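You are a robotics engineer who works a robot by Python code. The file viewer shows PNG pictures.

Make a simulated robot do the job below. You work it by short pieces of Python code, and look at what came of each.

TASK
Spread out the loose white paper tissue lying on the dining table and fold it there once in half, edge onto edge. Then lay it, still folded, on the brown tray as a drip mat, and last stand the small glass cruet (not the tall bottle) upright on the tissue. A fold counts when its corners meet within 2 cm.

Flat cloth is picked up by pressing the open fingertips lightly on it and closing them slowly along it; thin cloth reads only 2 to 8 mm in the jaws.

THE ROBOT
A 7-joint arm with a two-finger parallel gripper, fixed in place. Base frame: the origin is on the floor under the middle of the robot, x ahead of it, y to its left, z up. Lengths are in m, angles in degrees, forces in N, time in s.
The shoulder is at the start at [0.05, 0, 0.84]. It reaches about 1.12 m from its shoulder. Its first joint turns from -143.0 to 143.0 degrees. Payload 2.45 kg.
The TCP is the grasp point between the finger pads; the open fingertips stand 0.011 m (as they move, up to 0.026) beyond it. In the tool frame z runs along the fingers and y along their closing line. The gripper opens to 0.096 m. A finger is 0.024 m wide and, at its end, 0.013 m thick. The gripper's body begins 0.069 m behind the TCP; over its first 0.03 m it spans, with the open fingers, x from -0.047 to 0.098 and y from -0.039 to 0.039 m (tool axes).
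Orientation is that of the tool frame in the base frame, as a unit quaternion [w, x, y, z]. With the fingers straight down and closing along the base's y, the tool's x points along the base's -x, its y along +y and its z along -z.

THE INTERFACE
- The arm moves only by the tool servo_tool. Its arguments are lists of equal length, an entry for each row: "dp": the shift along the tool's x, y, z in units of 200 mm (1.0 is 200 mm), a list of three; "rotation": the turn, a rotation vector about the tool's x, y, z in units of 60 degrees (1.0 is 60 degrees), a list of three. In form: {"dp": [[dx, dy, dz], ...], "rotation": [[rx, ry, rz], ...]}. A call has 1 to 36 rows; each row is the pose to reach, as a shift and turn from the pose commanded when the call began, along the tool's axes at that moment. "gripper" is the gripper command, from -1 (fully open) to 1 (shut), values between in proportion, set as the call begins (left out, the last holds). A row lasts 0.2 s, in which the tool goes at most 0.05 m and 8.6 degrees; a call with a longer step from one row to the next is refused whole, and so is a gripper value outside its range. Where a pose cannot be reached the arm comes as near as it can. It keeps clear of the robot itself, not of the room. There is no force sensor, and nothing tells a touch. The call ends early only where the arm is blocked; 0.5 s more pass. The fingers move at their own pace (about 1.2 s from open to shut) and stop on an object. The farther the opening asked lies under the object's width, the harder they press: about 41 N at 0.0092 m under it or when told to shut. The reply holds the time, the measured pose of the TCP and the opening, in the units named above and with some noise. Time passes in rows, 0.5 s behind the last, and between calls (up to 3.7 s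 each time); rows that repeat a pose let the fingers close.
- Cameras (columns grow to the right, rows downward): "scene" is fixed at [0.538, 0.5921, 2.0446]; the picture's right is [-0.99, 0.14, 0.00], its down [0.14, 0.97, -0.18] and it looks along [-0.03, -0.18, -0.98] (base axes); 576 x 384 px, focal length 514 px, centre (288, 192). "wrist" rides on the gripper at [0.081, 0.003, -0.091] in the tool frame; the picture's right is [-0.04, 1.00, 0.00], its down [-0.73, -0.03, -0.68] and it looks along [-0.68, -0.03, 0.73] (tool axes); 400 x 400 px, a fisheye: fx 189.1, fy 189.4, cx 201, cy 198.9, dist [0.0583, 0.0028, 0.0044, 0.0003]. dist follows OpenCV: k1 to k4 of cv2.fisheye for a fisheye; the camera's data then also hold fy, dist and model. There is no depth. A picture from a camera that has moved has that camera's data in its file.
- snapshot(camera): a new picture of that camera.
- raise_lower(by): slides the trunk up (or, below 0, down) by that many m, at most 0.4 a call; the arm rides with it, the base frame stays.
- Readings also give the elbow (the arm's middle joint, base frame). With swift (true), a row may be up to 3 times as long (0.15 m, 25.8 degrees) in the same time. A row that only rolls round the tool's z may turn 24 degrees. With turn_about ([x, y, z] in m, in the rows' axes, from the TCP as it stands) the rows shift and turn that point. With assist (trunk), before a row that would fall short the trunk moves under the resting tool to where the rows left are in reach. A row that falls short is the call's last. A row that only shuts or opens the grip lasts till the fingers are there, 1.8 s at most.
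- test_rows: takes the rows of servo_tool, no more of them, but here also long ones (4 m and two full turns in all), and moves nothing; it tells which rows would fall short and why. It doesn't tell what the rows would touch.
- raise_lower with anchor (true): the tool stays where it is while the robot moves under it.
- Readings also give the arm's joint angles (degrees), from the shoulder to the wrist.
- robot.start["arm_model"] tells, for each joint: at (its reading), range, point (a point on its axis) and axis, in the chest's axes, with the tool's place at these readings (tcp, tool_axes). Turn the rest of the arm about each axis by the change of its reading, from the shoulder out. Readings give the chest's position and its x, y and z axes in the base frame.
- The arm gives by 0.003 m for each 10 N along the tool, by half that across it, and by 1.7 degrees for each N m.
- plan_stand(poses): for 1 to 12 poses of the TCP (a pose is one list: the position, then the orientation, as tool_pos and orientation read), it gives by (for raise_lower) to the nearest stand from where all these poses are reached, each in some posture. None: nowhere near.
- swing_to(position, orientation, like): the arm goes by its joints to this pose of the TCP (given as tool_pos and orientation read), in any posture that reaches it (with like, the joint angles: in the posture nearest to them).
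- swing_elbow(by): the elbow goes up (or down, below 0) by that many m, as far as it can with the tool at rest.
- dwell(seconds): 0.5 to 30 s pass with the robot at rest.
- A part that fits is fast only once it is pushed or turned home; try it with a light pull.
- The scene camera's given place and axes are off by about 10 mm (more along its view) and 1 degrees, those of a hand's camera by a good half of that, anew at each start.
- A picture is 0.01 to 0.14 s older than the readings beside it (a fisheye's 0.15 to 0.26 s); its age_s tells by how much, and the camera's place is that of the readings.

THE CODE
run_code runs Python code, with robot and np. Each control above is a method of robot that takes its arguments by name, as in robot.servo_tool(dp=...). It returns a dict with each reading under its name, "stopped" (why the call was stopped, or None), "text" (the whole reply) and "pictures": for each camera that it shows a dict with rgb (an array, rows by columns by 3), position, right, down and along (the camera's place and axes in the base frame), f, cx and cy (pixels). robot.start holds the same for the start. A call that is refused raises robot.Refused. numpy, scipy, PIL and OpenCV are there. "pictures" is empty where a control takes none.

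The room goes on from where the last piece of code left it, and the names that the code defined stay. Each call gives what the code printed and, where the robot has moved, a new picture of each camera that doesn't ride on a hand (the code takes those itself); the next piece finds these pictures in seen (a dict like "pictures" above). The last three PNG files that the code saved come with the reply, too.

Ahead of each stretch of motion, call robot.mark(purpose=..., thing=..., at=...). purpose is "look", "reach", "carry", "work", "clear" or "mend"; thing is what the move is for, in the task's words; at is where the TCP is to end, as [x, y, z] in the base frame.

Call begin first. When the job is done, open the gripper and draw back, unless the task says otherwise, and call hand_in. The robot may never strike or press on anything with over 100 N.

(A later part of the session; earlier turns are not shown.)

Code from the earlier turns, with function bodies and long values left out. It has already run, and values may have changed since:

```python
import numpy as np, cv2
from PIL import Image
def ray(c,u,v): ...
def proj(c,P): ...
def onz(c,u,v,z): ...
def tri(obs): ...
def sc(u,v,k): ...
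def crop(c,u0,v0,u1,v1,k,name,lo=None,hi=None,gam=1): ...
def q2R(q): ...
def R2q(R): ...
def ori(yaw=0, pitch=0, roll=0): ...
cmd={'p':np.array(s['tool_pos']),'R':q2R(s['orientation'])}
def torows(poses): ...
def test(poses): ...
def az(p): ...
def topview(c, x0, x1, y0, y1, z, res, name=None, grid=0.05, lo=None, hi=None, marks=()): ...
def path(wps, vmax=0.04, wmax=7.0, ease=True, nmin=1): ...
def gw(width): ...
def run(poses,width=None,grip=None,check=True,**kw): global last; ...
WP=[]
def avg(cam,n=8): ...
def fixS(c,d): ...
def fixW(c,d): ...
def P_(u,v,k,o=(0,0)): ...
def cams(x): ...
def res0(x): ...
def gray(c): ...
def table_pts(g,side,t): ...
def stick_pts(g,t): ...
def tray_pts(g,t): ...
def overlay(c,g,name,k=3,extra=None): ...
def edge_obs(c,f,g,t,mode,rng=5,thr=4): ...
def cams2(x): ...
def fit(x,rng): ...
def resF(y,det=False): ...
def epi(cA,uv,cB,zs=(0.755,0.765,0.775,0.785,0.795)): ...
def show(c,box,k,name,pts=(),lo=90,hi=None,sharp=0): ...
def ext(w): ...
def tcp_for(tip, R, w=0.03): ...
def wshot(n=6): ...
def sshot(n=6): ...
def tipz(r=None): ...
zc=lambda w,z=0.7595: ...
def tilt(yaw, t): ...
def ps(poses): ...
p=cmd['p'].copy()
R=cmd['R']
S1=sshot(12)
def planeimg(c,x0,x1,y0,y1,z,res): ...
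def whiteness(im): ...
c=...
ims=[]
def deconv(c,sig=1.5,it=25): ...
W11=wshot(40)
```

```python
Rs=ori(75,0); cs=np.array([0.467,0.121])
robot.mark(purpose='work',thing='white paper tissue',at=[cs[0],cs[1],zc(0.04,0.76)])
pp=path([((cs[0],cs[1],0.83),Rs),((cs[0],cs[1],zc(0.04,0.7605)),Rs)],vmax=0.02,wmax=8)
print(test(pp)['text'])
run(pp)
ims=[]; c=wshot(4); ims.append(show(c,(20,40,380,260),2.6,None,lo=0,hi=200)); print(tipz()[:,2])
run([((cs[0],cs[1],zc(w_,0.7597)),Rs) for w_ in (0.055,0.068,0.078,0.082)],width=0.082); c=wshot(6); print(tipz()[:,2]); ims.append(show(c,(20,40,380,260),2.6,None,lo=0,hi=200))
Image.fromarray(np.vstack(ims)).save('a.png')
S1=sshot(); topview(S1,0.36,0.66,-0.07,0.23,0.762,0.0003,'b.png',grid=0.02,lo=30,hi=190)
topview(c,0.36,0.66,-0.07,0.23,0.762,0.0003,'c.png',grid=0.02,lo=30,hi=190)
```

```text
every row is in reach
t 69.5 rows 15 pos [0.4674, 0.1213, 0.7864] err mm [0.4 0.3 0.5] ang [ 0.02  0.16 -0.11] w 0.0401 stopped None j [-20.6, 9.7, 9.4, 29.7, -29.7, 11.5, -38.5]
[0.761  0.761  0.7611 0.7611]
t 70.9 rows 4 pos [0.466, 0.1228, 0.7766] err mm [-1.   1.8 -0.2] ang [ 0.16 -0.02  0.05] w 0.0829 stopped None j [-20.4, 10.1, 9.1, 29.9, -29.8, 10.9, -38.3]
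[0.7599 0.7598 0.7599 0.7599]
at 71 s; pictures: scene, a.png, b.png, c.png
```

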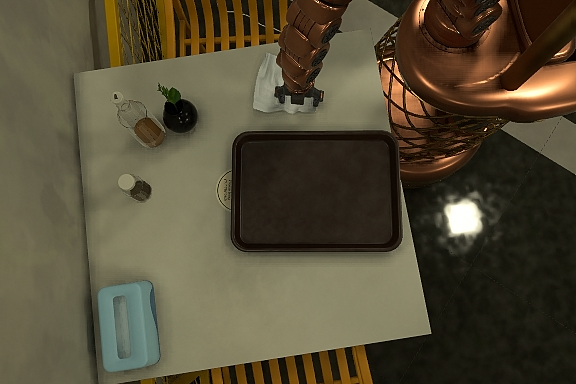

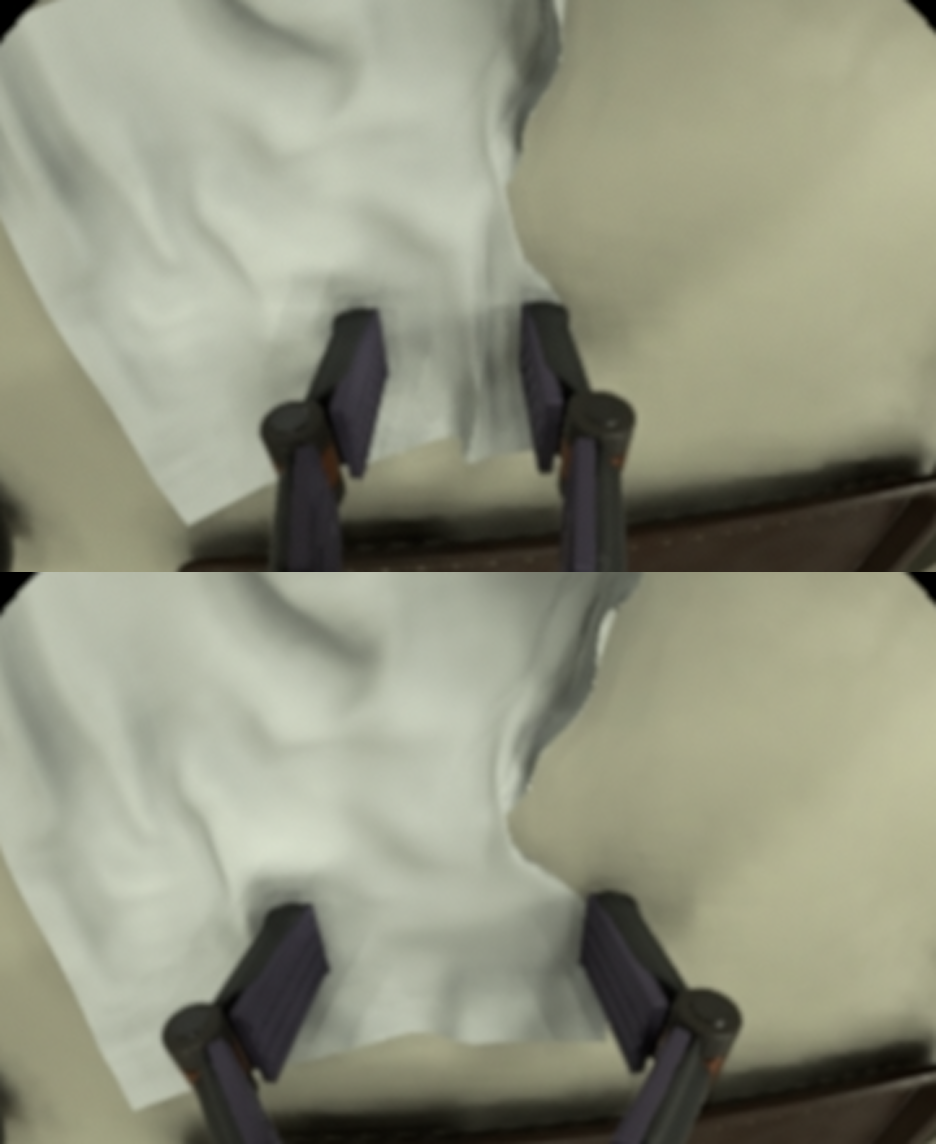

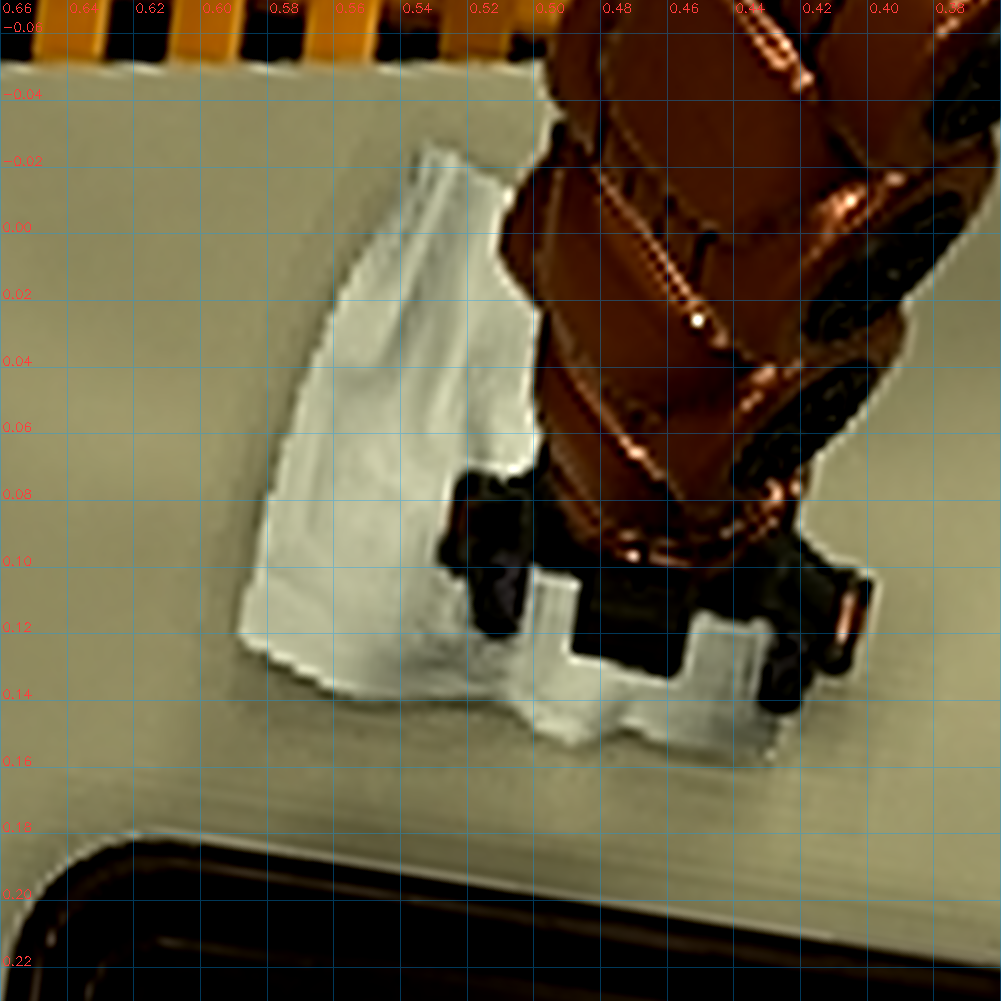

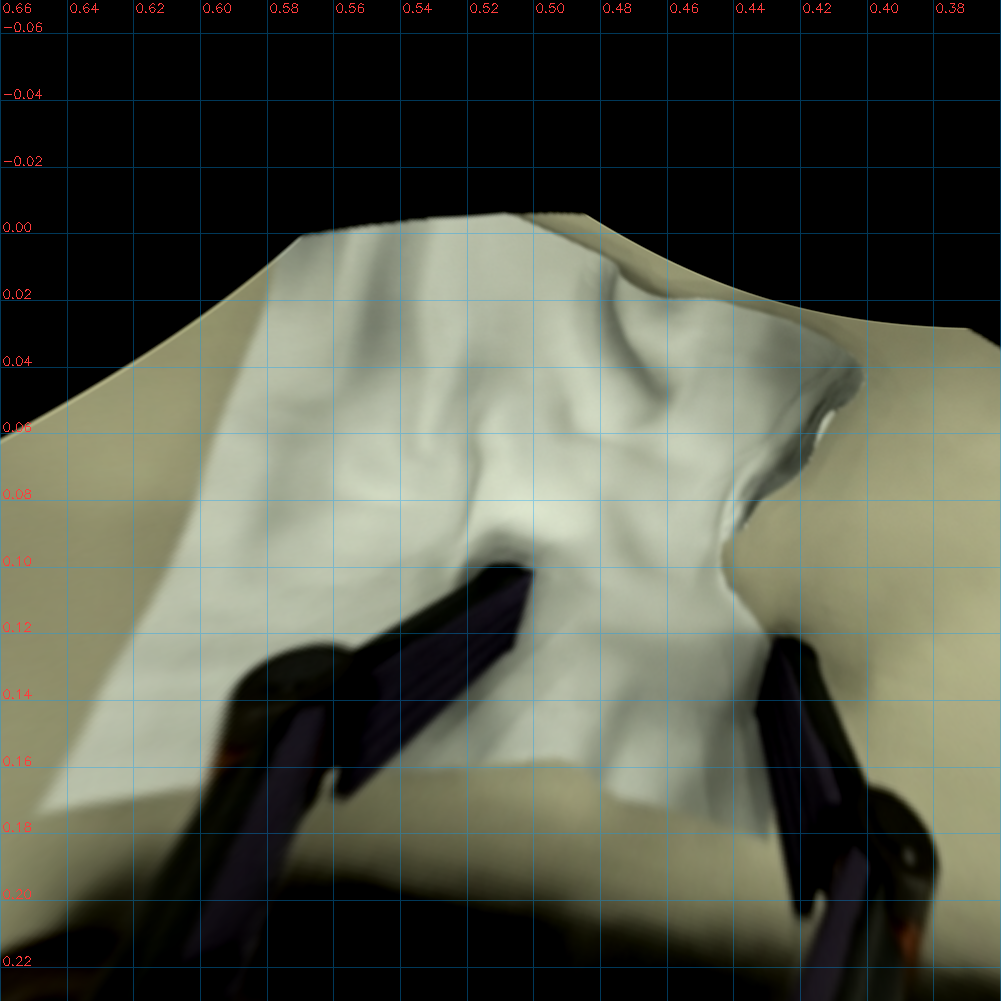

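```python
p=cmd['p'].copy(); R=cmd['R']
robot.mark(purpose='work',thing='white paper tissue',at=[0.462,0.07,0.785])
run([(p+[0,0,dz],R) for dz in (0.004,0.011,0.02)])
pp=path([(p+[0,0,0.045],R),((0.455,0.075,0.838),ori(66,0))],vmax=0.02)
run(pp,width=0.035)
W12=wshot(24); S1=sshot(12)
show(deconv(W12,it=15),(60,20,340,230),4,'a.png',lo=50)
topview(S1,0.36,0.66,-0.07,0.23,0.762,0.0003,'b.png',grid=0.02,lo=30,hi=190)
topview(W12,0.36,0.66,-0.07,0.23,0.762,0.0003,'c.png',grid=0.02,lo=30,hi=190); print(W12['position'])
```

```text
t 72.3 rows 3 pos [0.4656, 0.1205, 0.795] err mm [-1.4 -0.5 -1.8] ang [0.   0.   0.05] w 0.0817 stopped None j [-20.8, 9.3, 9.5, 29.7, -29.6, 11.9, -38.6]
t 74.0 rows 5 pos [0.453, 0.076, 0.8376] err mm [-2.   1.  -0.4] ang [-0.06  0.1  -0.08] w 0.0351 stopped None j [-14.7, 6.7, 9.6, 30.4, -28.4, 13.6, -35.7]
[0.41397591 0.00391088 0.93372096]
at 74 s; pictures: scene, a.png, b.png, c.png
```

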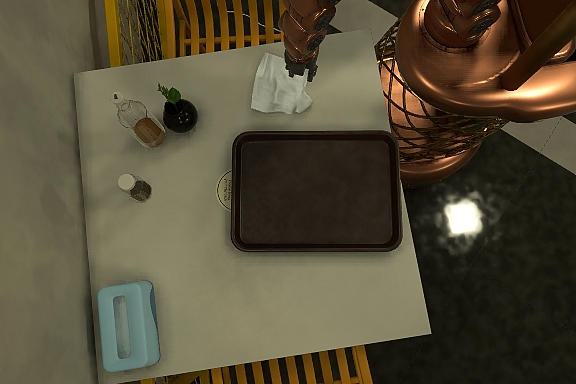

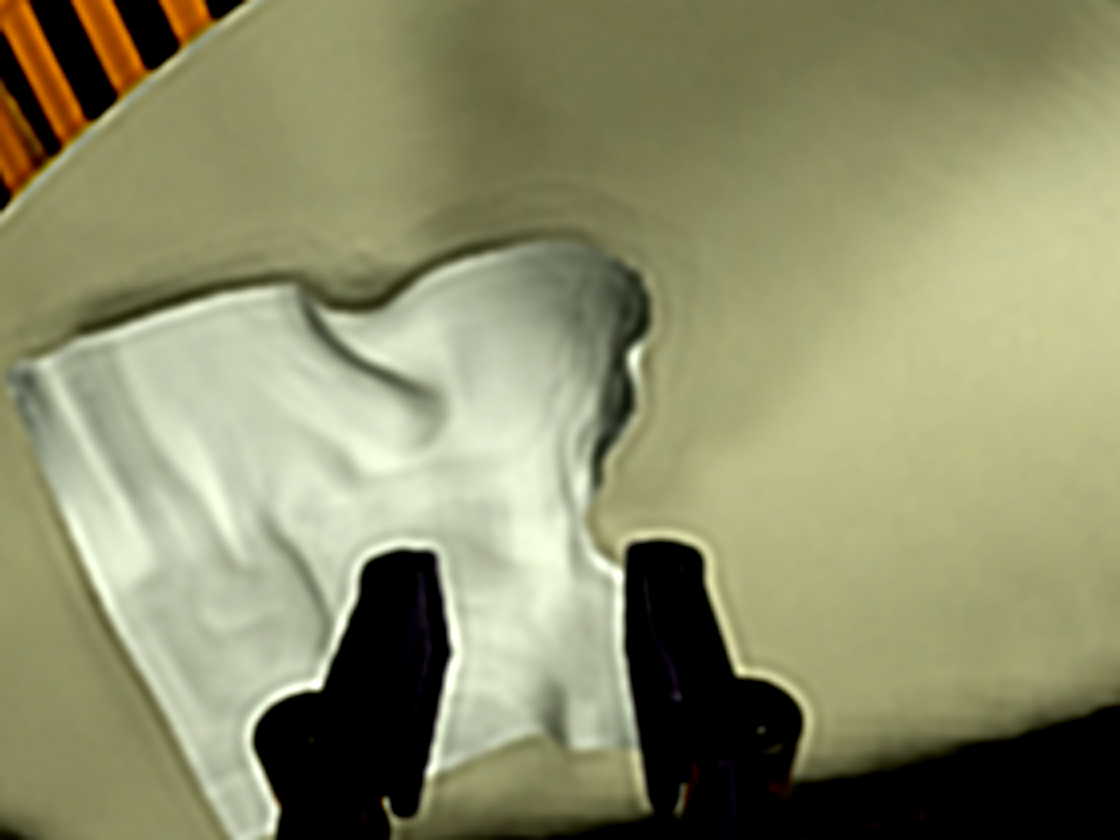

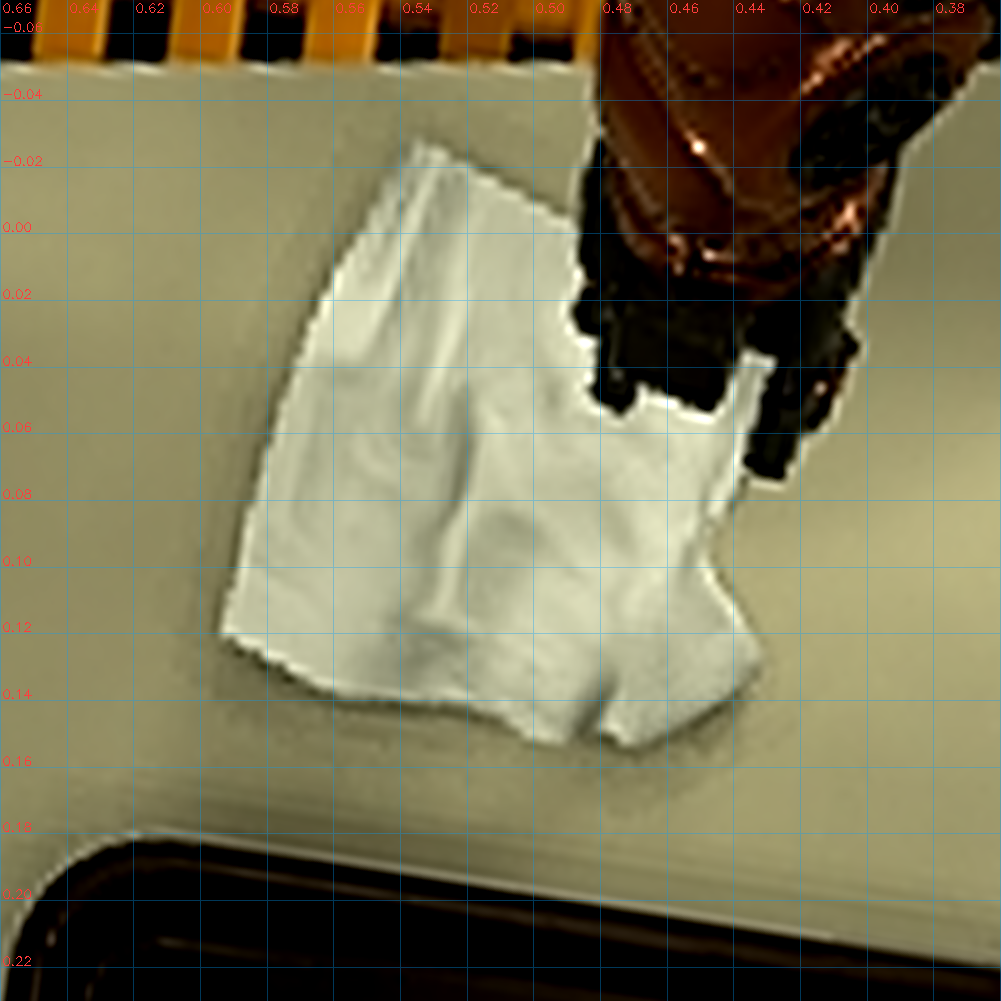

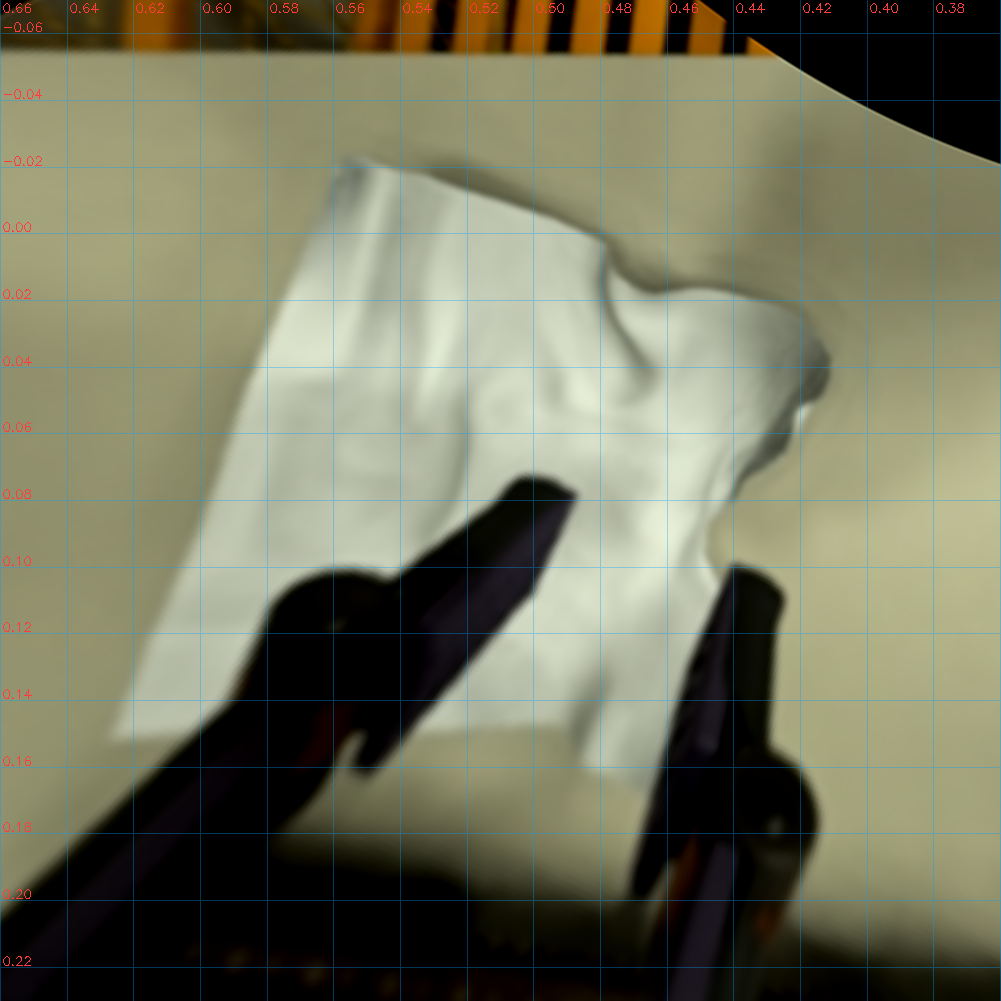

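```python
Rs=ori(-21,0); cs=np.array([0.557,0.061])
robot.mark(purpose='work',thing='white paper tissue',at=[cs[0],cs[1],zc(0.01)])
pp=path([((0.50,0.07,0.845),ori(20,0)),((cs[0]-0.006,cs[1]+0.002,0.825),Rs),((cs[0],cs[1],zc(0.01,0.7598)),Rs)],vmax=0.025,wmax=8)
print(test(pp)['text'])
run(pp,width=0.01)
ims=[]; c=wshot(4); ims.append(show(c,(10,0,390,240),2.6,None,lo=0,hi=200)); print(tipz()[:,2])
run([((cs[0],cs[1],zc(w_,0.7595)),Rs) for w_ in (0.028,0.046,0.061,0.075,0.087,0.095,0.096)],grip=-1); c=wshot(6); print(tipz()[:,2]); ims.append(show(c,(10,0,390,240),2.6,None,lo=0,hi=200))
Image.fromarray(np.vstack(ims)).save('a.png')
S1=sshot(); topview(S1,0.36,0.66,-0.07,0.23,0.762,0.0003,'b.png',grid=0.02,lo=30,hi=190)
topview(c,0.36,0.66,-0.07,0.23,0.762,0.0003,'c.png',grid=0.02,lo=30,hi=190)
```

```text
every row is in reach
t 77.4 rows 16 pos [0.5574, 0.0616, 0.7858] err mm [0.4 0.6 0.2] ang [0.04 0.23 0.15] w 0.0101 stopped None j [-5.7, 13.0, -1.5, 24.7, 3.5, 14.1, 25.8]
[0.76   0.7601 0.76   0.7601]
t 80.7 rows 7 pos [0.5577, 0.0627, 0.7714] err mm [0.7 1.7 0.9] ang [-0.07  0.25 -0.2 ] w 0.0961 stopped None j [-5.7, 13.5, -1.6, 24.9, 3.8, 13.4, 26.1]
[0.7605 0.7606 0.7602 0.7603]
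at 81 s; pictures: scene, a.png, b.png, c.png
```

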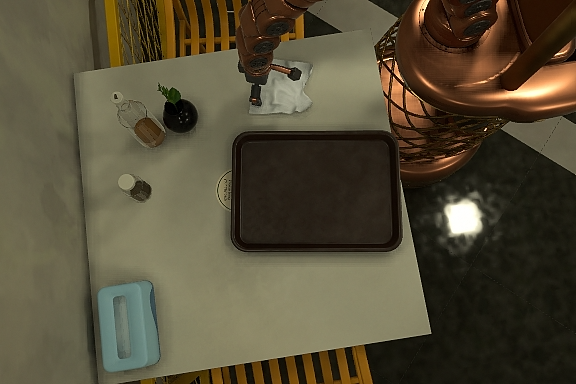

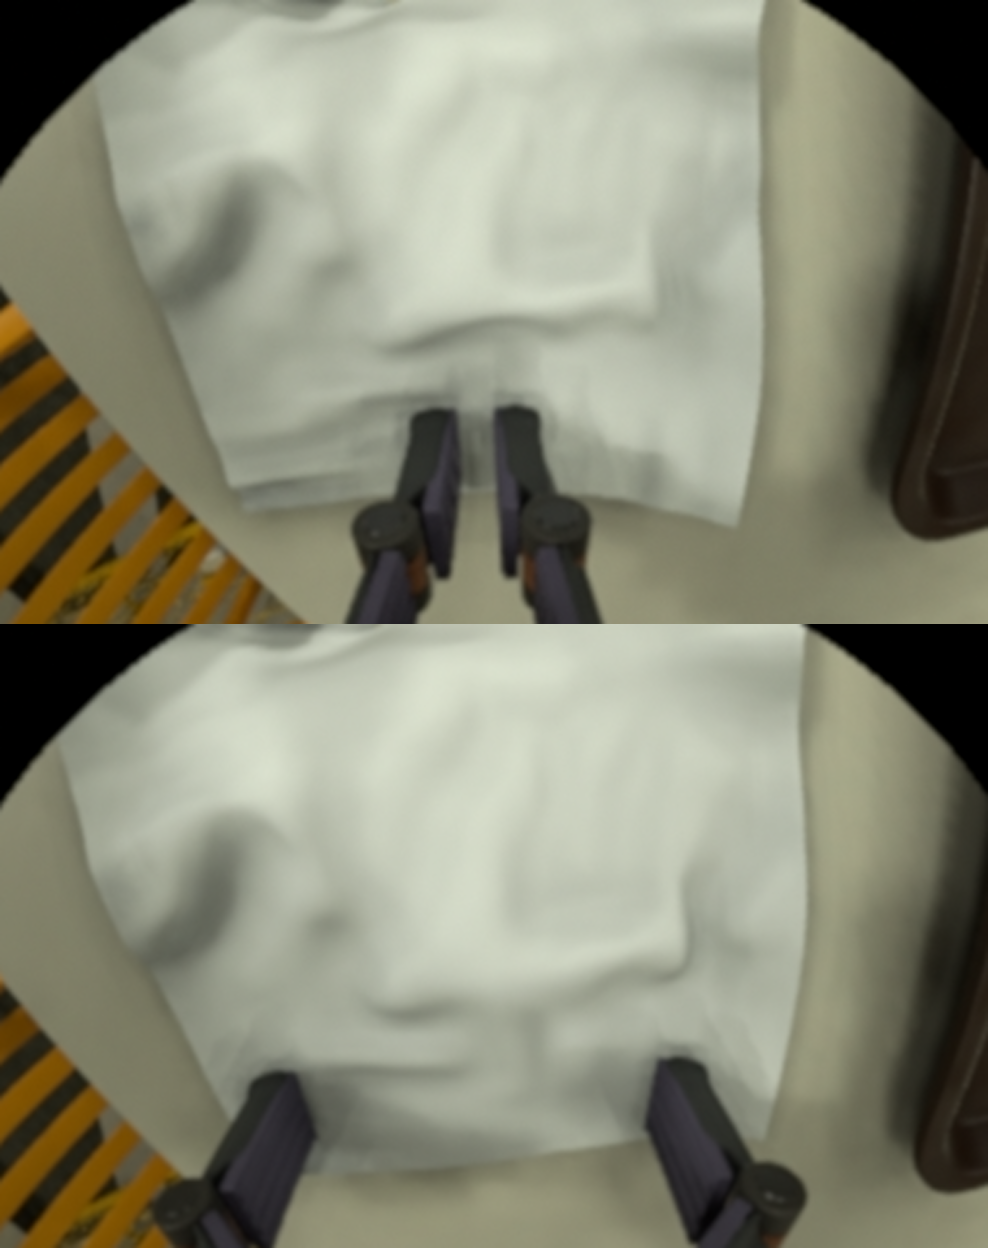

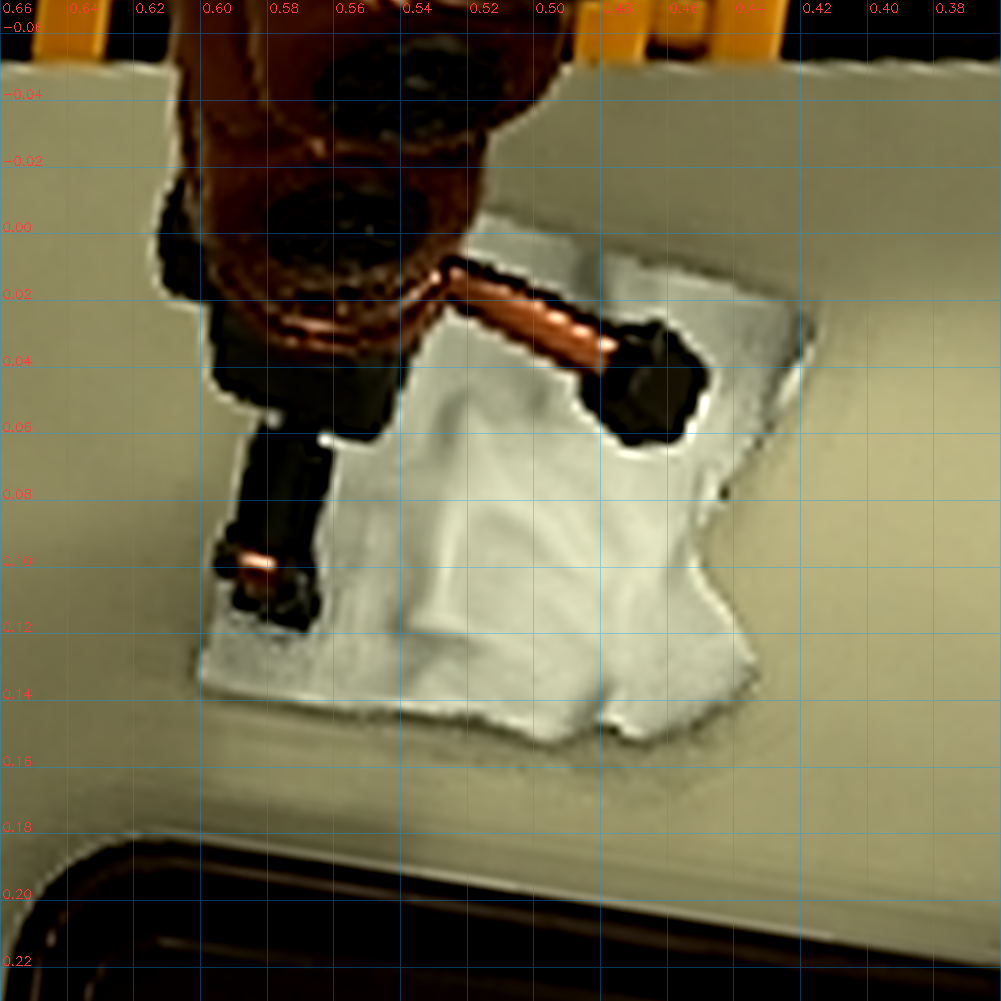

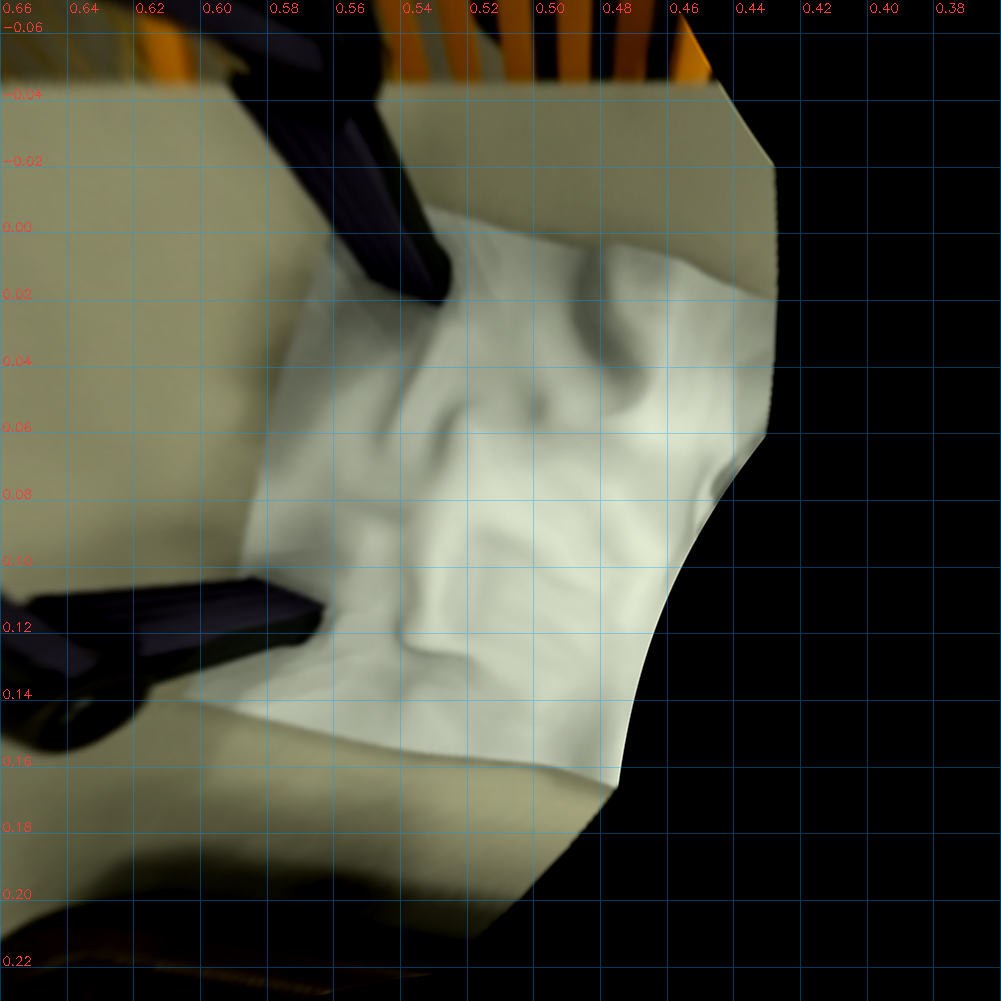

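```python
p=cmd['p'].copy(); R=cmd['R']
robot.mark(purpose='clear',thing='white paper tissue',at=[0.52,0.03,0.90])
pp=path([(p+[0,0,0.03],R),(p+[-0.003,0,0.07],R),((0.525,0.025,0.90),ori(-13,0))],vmax=0.02)
run(pp)
W13=wshot(24); S1=sshot(12)
show(deconv(W13,it=12),(120,40,320,200),5.5,'a.png',lo=50)
topview(S1,0.36,0.66,-0.07,0.23,0.762,0.0003,'b.png',grid=0.02,lo=30,hi=190)
topview(W13,0.36,0.66,-0.07,0.23,0.762,0.0003,'c.png',grid=0.02,lo=30,hi=190); print(W13['position'])
```

```text
t 83.0 rows 10 pos [0.5245, 0.0257, 0.9003] err mm [-0.5  0.7  0.3] ang [ 0.11 -0.01  0.03] w 0.0961 stopped None j [-3.4, 7.9, 0.5, 25.1, -1.0, 18.6, 16.5]
[0.44644458 0.05115797 0.99582537]
at 83 s; pictures: scene, a.png, b.png, c.png
```

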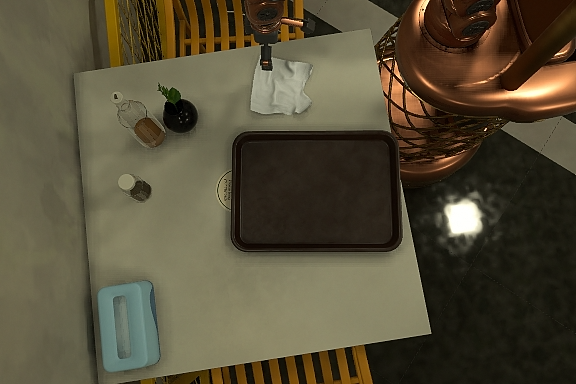

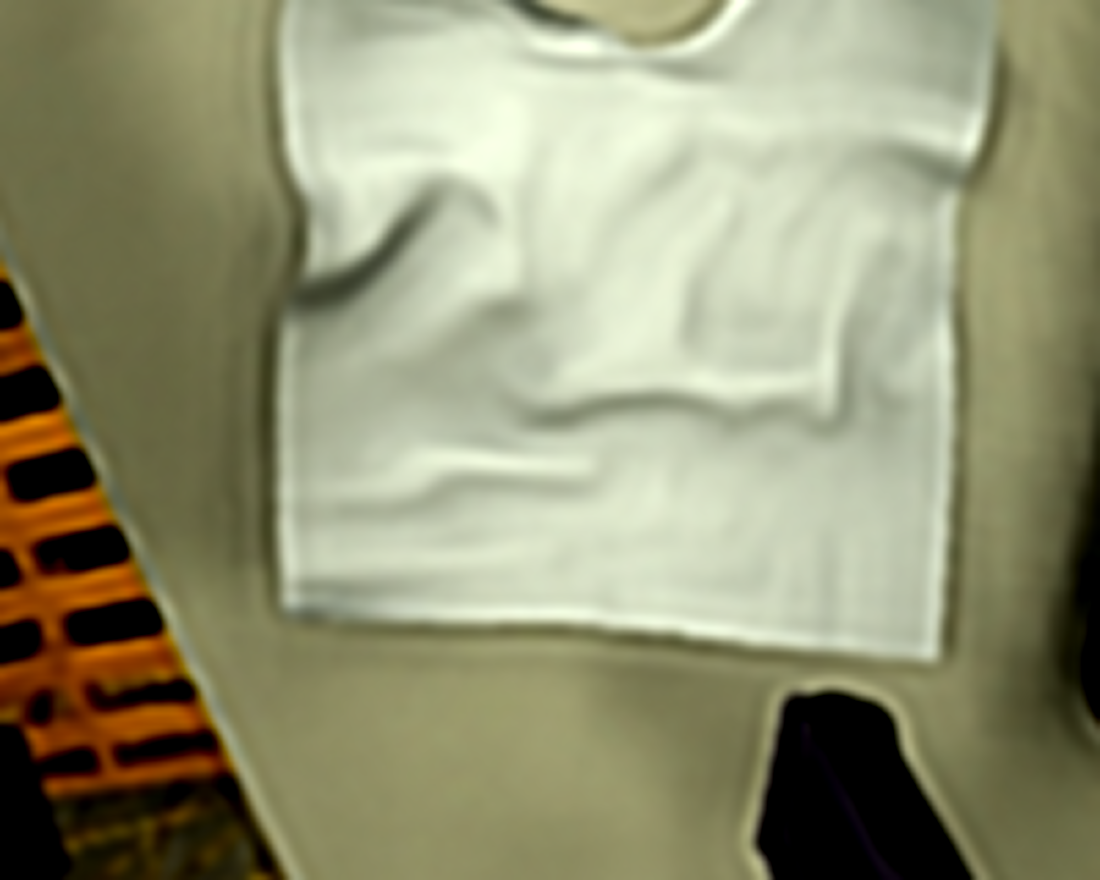

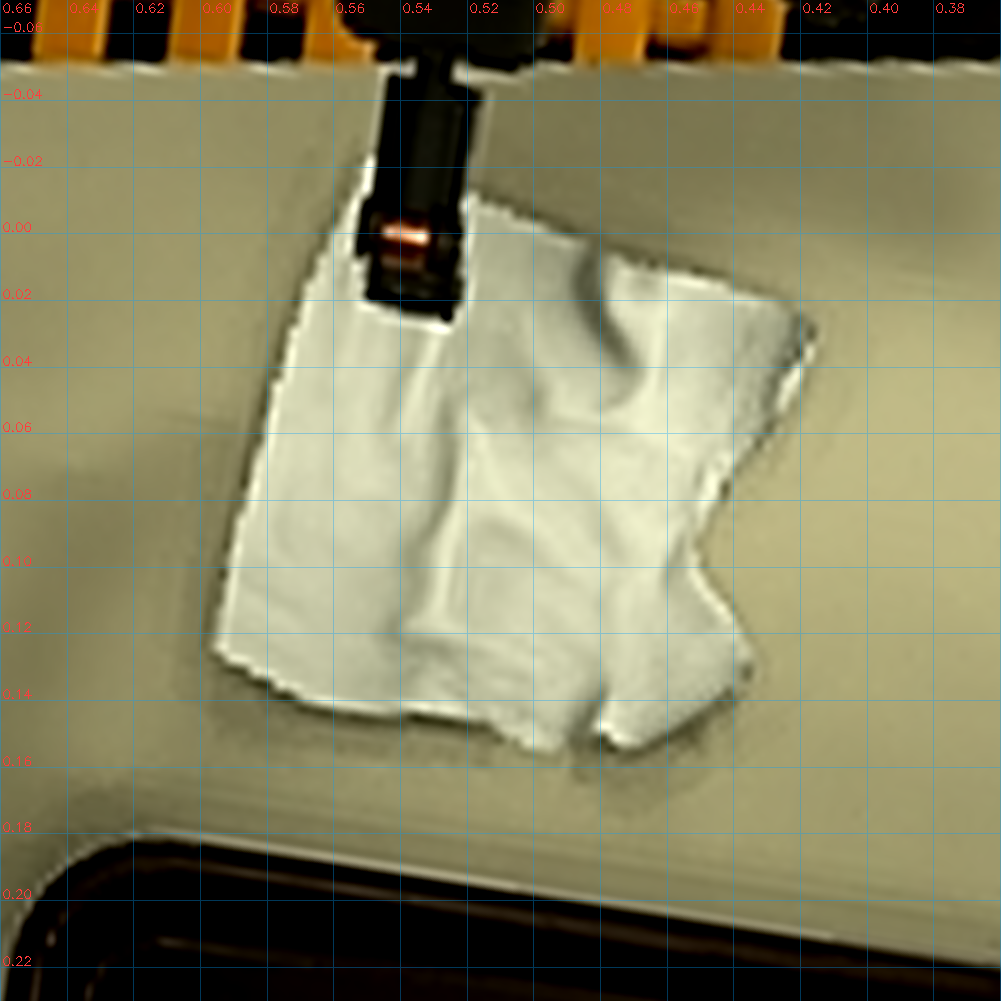

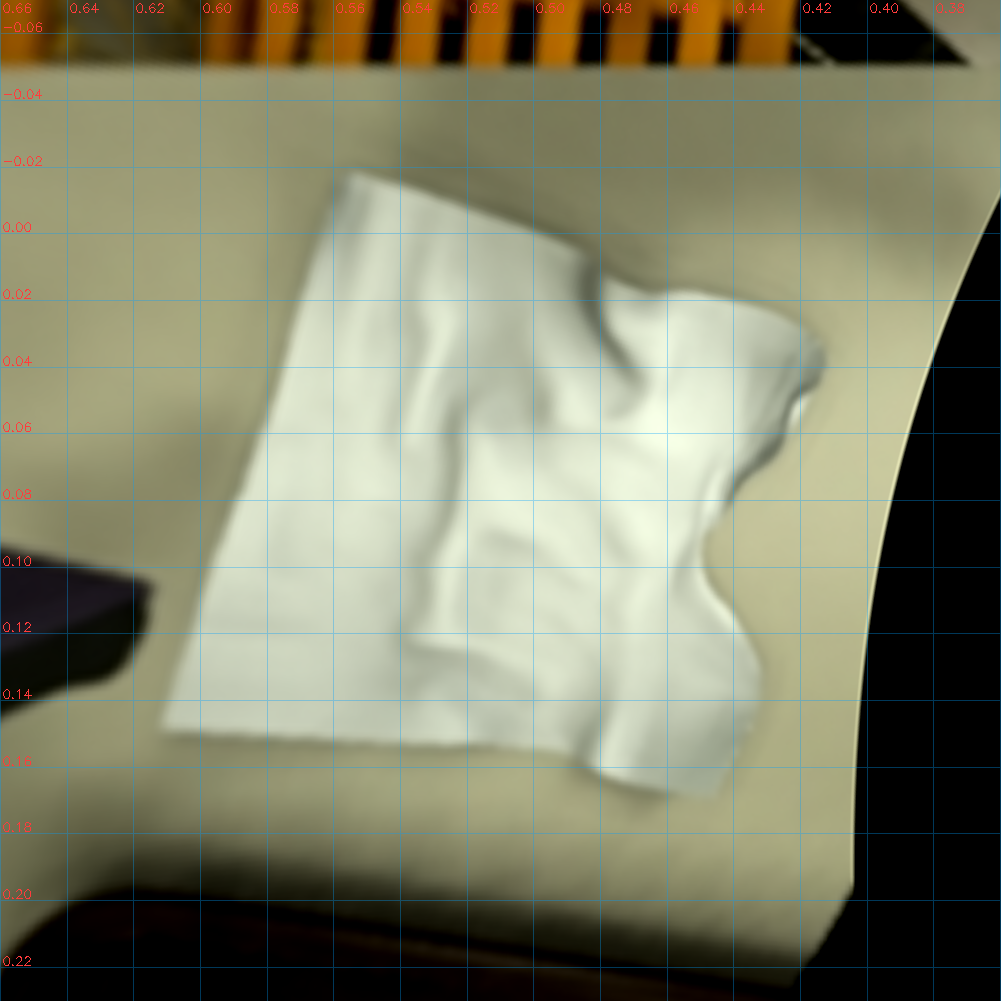

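```python
def stroke_rows(c0,R,dirv,w0,w1,z=0.7597):
    # one fingertip stays, the other strokes along dirv
    rows=[];k=0
    while True:
        k+=1; wa=min(w1,w0+0.08*(0.2*k+0.14)); wz=min(w1,w0+0.08*(0.2*k+0.05))
        q=np.array(c0)+np.array(dirv)*(wa-w0)/2
        rows.append(((q[0],q[1],zc(wz,z)),R))
        if wz>=w1: break
    return rows
def dv(a): return np.array([np.cos(np.radians(a)),np.sin(np.radians(a))])
Rs=ori(70,0); cs=np.array([0.476,0.079])
robot.mark(purpose='work',thing='white paper tissue',at=[cs[0],cs[1],zc(0.015)])
pp=path([((cs[0]+0.004,cs[1]-0.006,0.825),Rs),((cs[0],cs[1],zc(0.015,0.7598)),Rs)],vmax=0.025,wmax=8)
print(test(pp)['text'])
run(pp,width=0.015)
ims=[]; c=wshot(6); ims.append(show(c,(60,20,340,220),3.2,None,lo=40,hi=200)); print(tipz()[:,2])
run(stroke_rows(cs,Rs,dv(160),0.015,0.062),width=0.062); c=wshot(6); print(tipz()[:,2]); ims.append(show(c,(60,20,340,220),3.2,None,lo=40,hi=200))
Image.fromarray(np.vstack(ims)).save('a.png')
topview(c,0.36,0.66,-0.07,0.23,0.762,0.0003,'c.png',grid=0.02,lo=30,hi=190)
```

```text
every row is in reach
t 86.3 rows 15 pos [0.4745, 0.0799, 0.7878] err mm [-1.5  0.9  2.1] ang [-0.16  0.03 -0.36] w 0.0146 stopped None j [-14.6, 9.6, 8.5, 29.9, -27.6, 11.3, -40.0]
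[0.7619 0.762  0.7619 0.762 ]
t 87.7 rows 3 pos [0.4535, 0.0888, 0.7821] err mm [-0.4  1.8 -0.3] ang [-0.19 -0.13 -0.11] w 0.0625 stopped None j [-15.1, 9.1, 7.1, 31.2, -26.6, 9.9, -37.9]
[0.7596 0.7597 0.7594 0.7595]
at 88 s; pictures: scene, a.png, c.png
```

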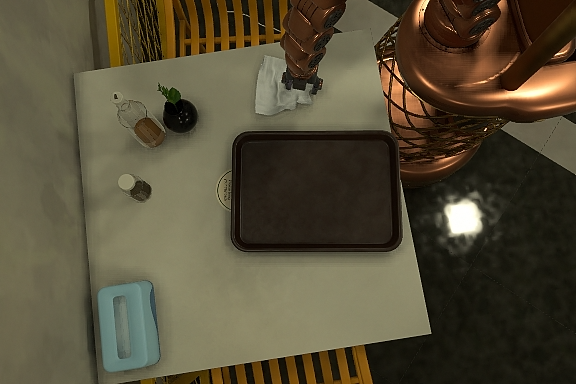

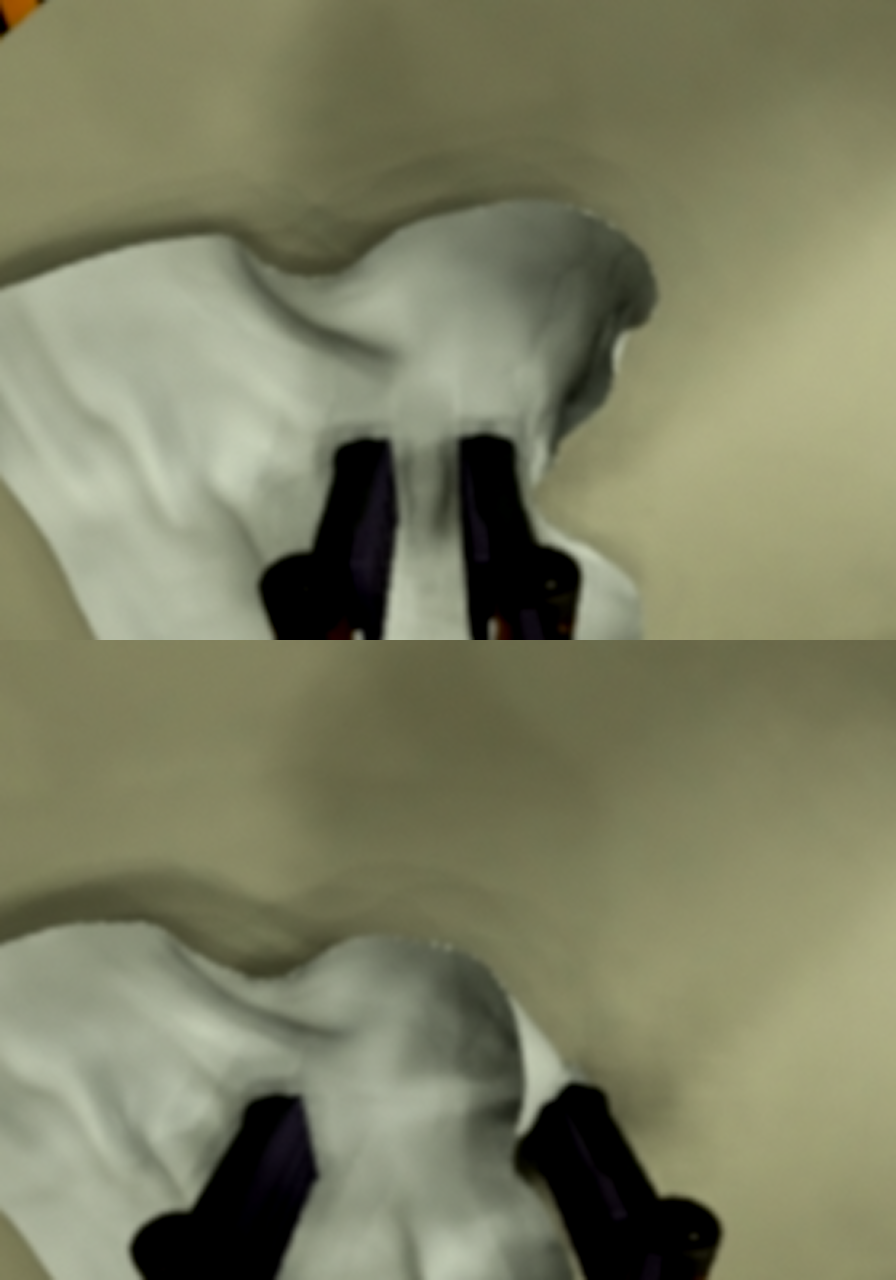

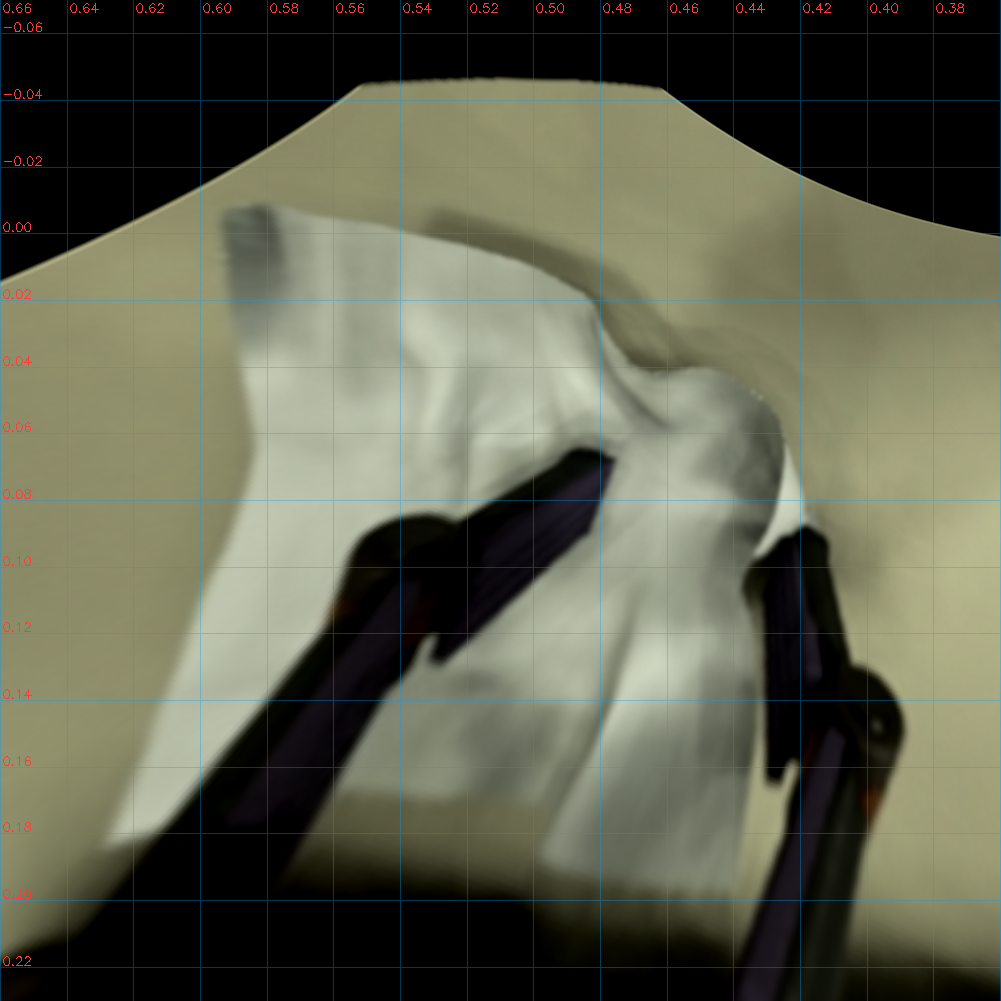

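```python
S1=sshot(); topview(S1,0.36,0.66,-0.07,0.23,0.762,0.0006,None,grid=0.02,lo=30,hi=190)
p=cmd['p'].copy(); R=cmd['R']
robot.mark(purpose='clear',thing='white paper tissue',at=[0.46,0.05,0.865])
pp=path([(p+[0,0,0.025],R),(p+[0.002,-0.003,0.06],R),((0.46,0.055,0.868),R)],vmax=0.018)
run(pp)
W14=wshot(24); S1=sshot(12)
show(deconv(W14,it=12),(70,60,290,230),5,'a.png',lo=50)
topview(S1,0.36,0.66,-0.07,0.23,0.762,0.0003,'b.png',grid=0.02,lo=30,hi=190)
topview(W14,0.36,0.66,-0.07,0.23,0.762,0.0003,'c.png',grid=0.02,lo=30,hi=190); print(W14['position'])
```

```text
t 89.9 rows 7 pos [0.4604, 0.0554, 0.8677] err mm [ 0.4  0.4 -0.3] ang [ 0.07 -0.09 -0.2 ] w 0.0624 stopped None j [-13.4, 5.7, 11.7, 29.6, -31.1, 15.8, -41.6]
[ 0.42502346 -0.018759    0.96191275]
at 90 s; pictures: scene, a.png, b.png, c.png
```

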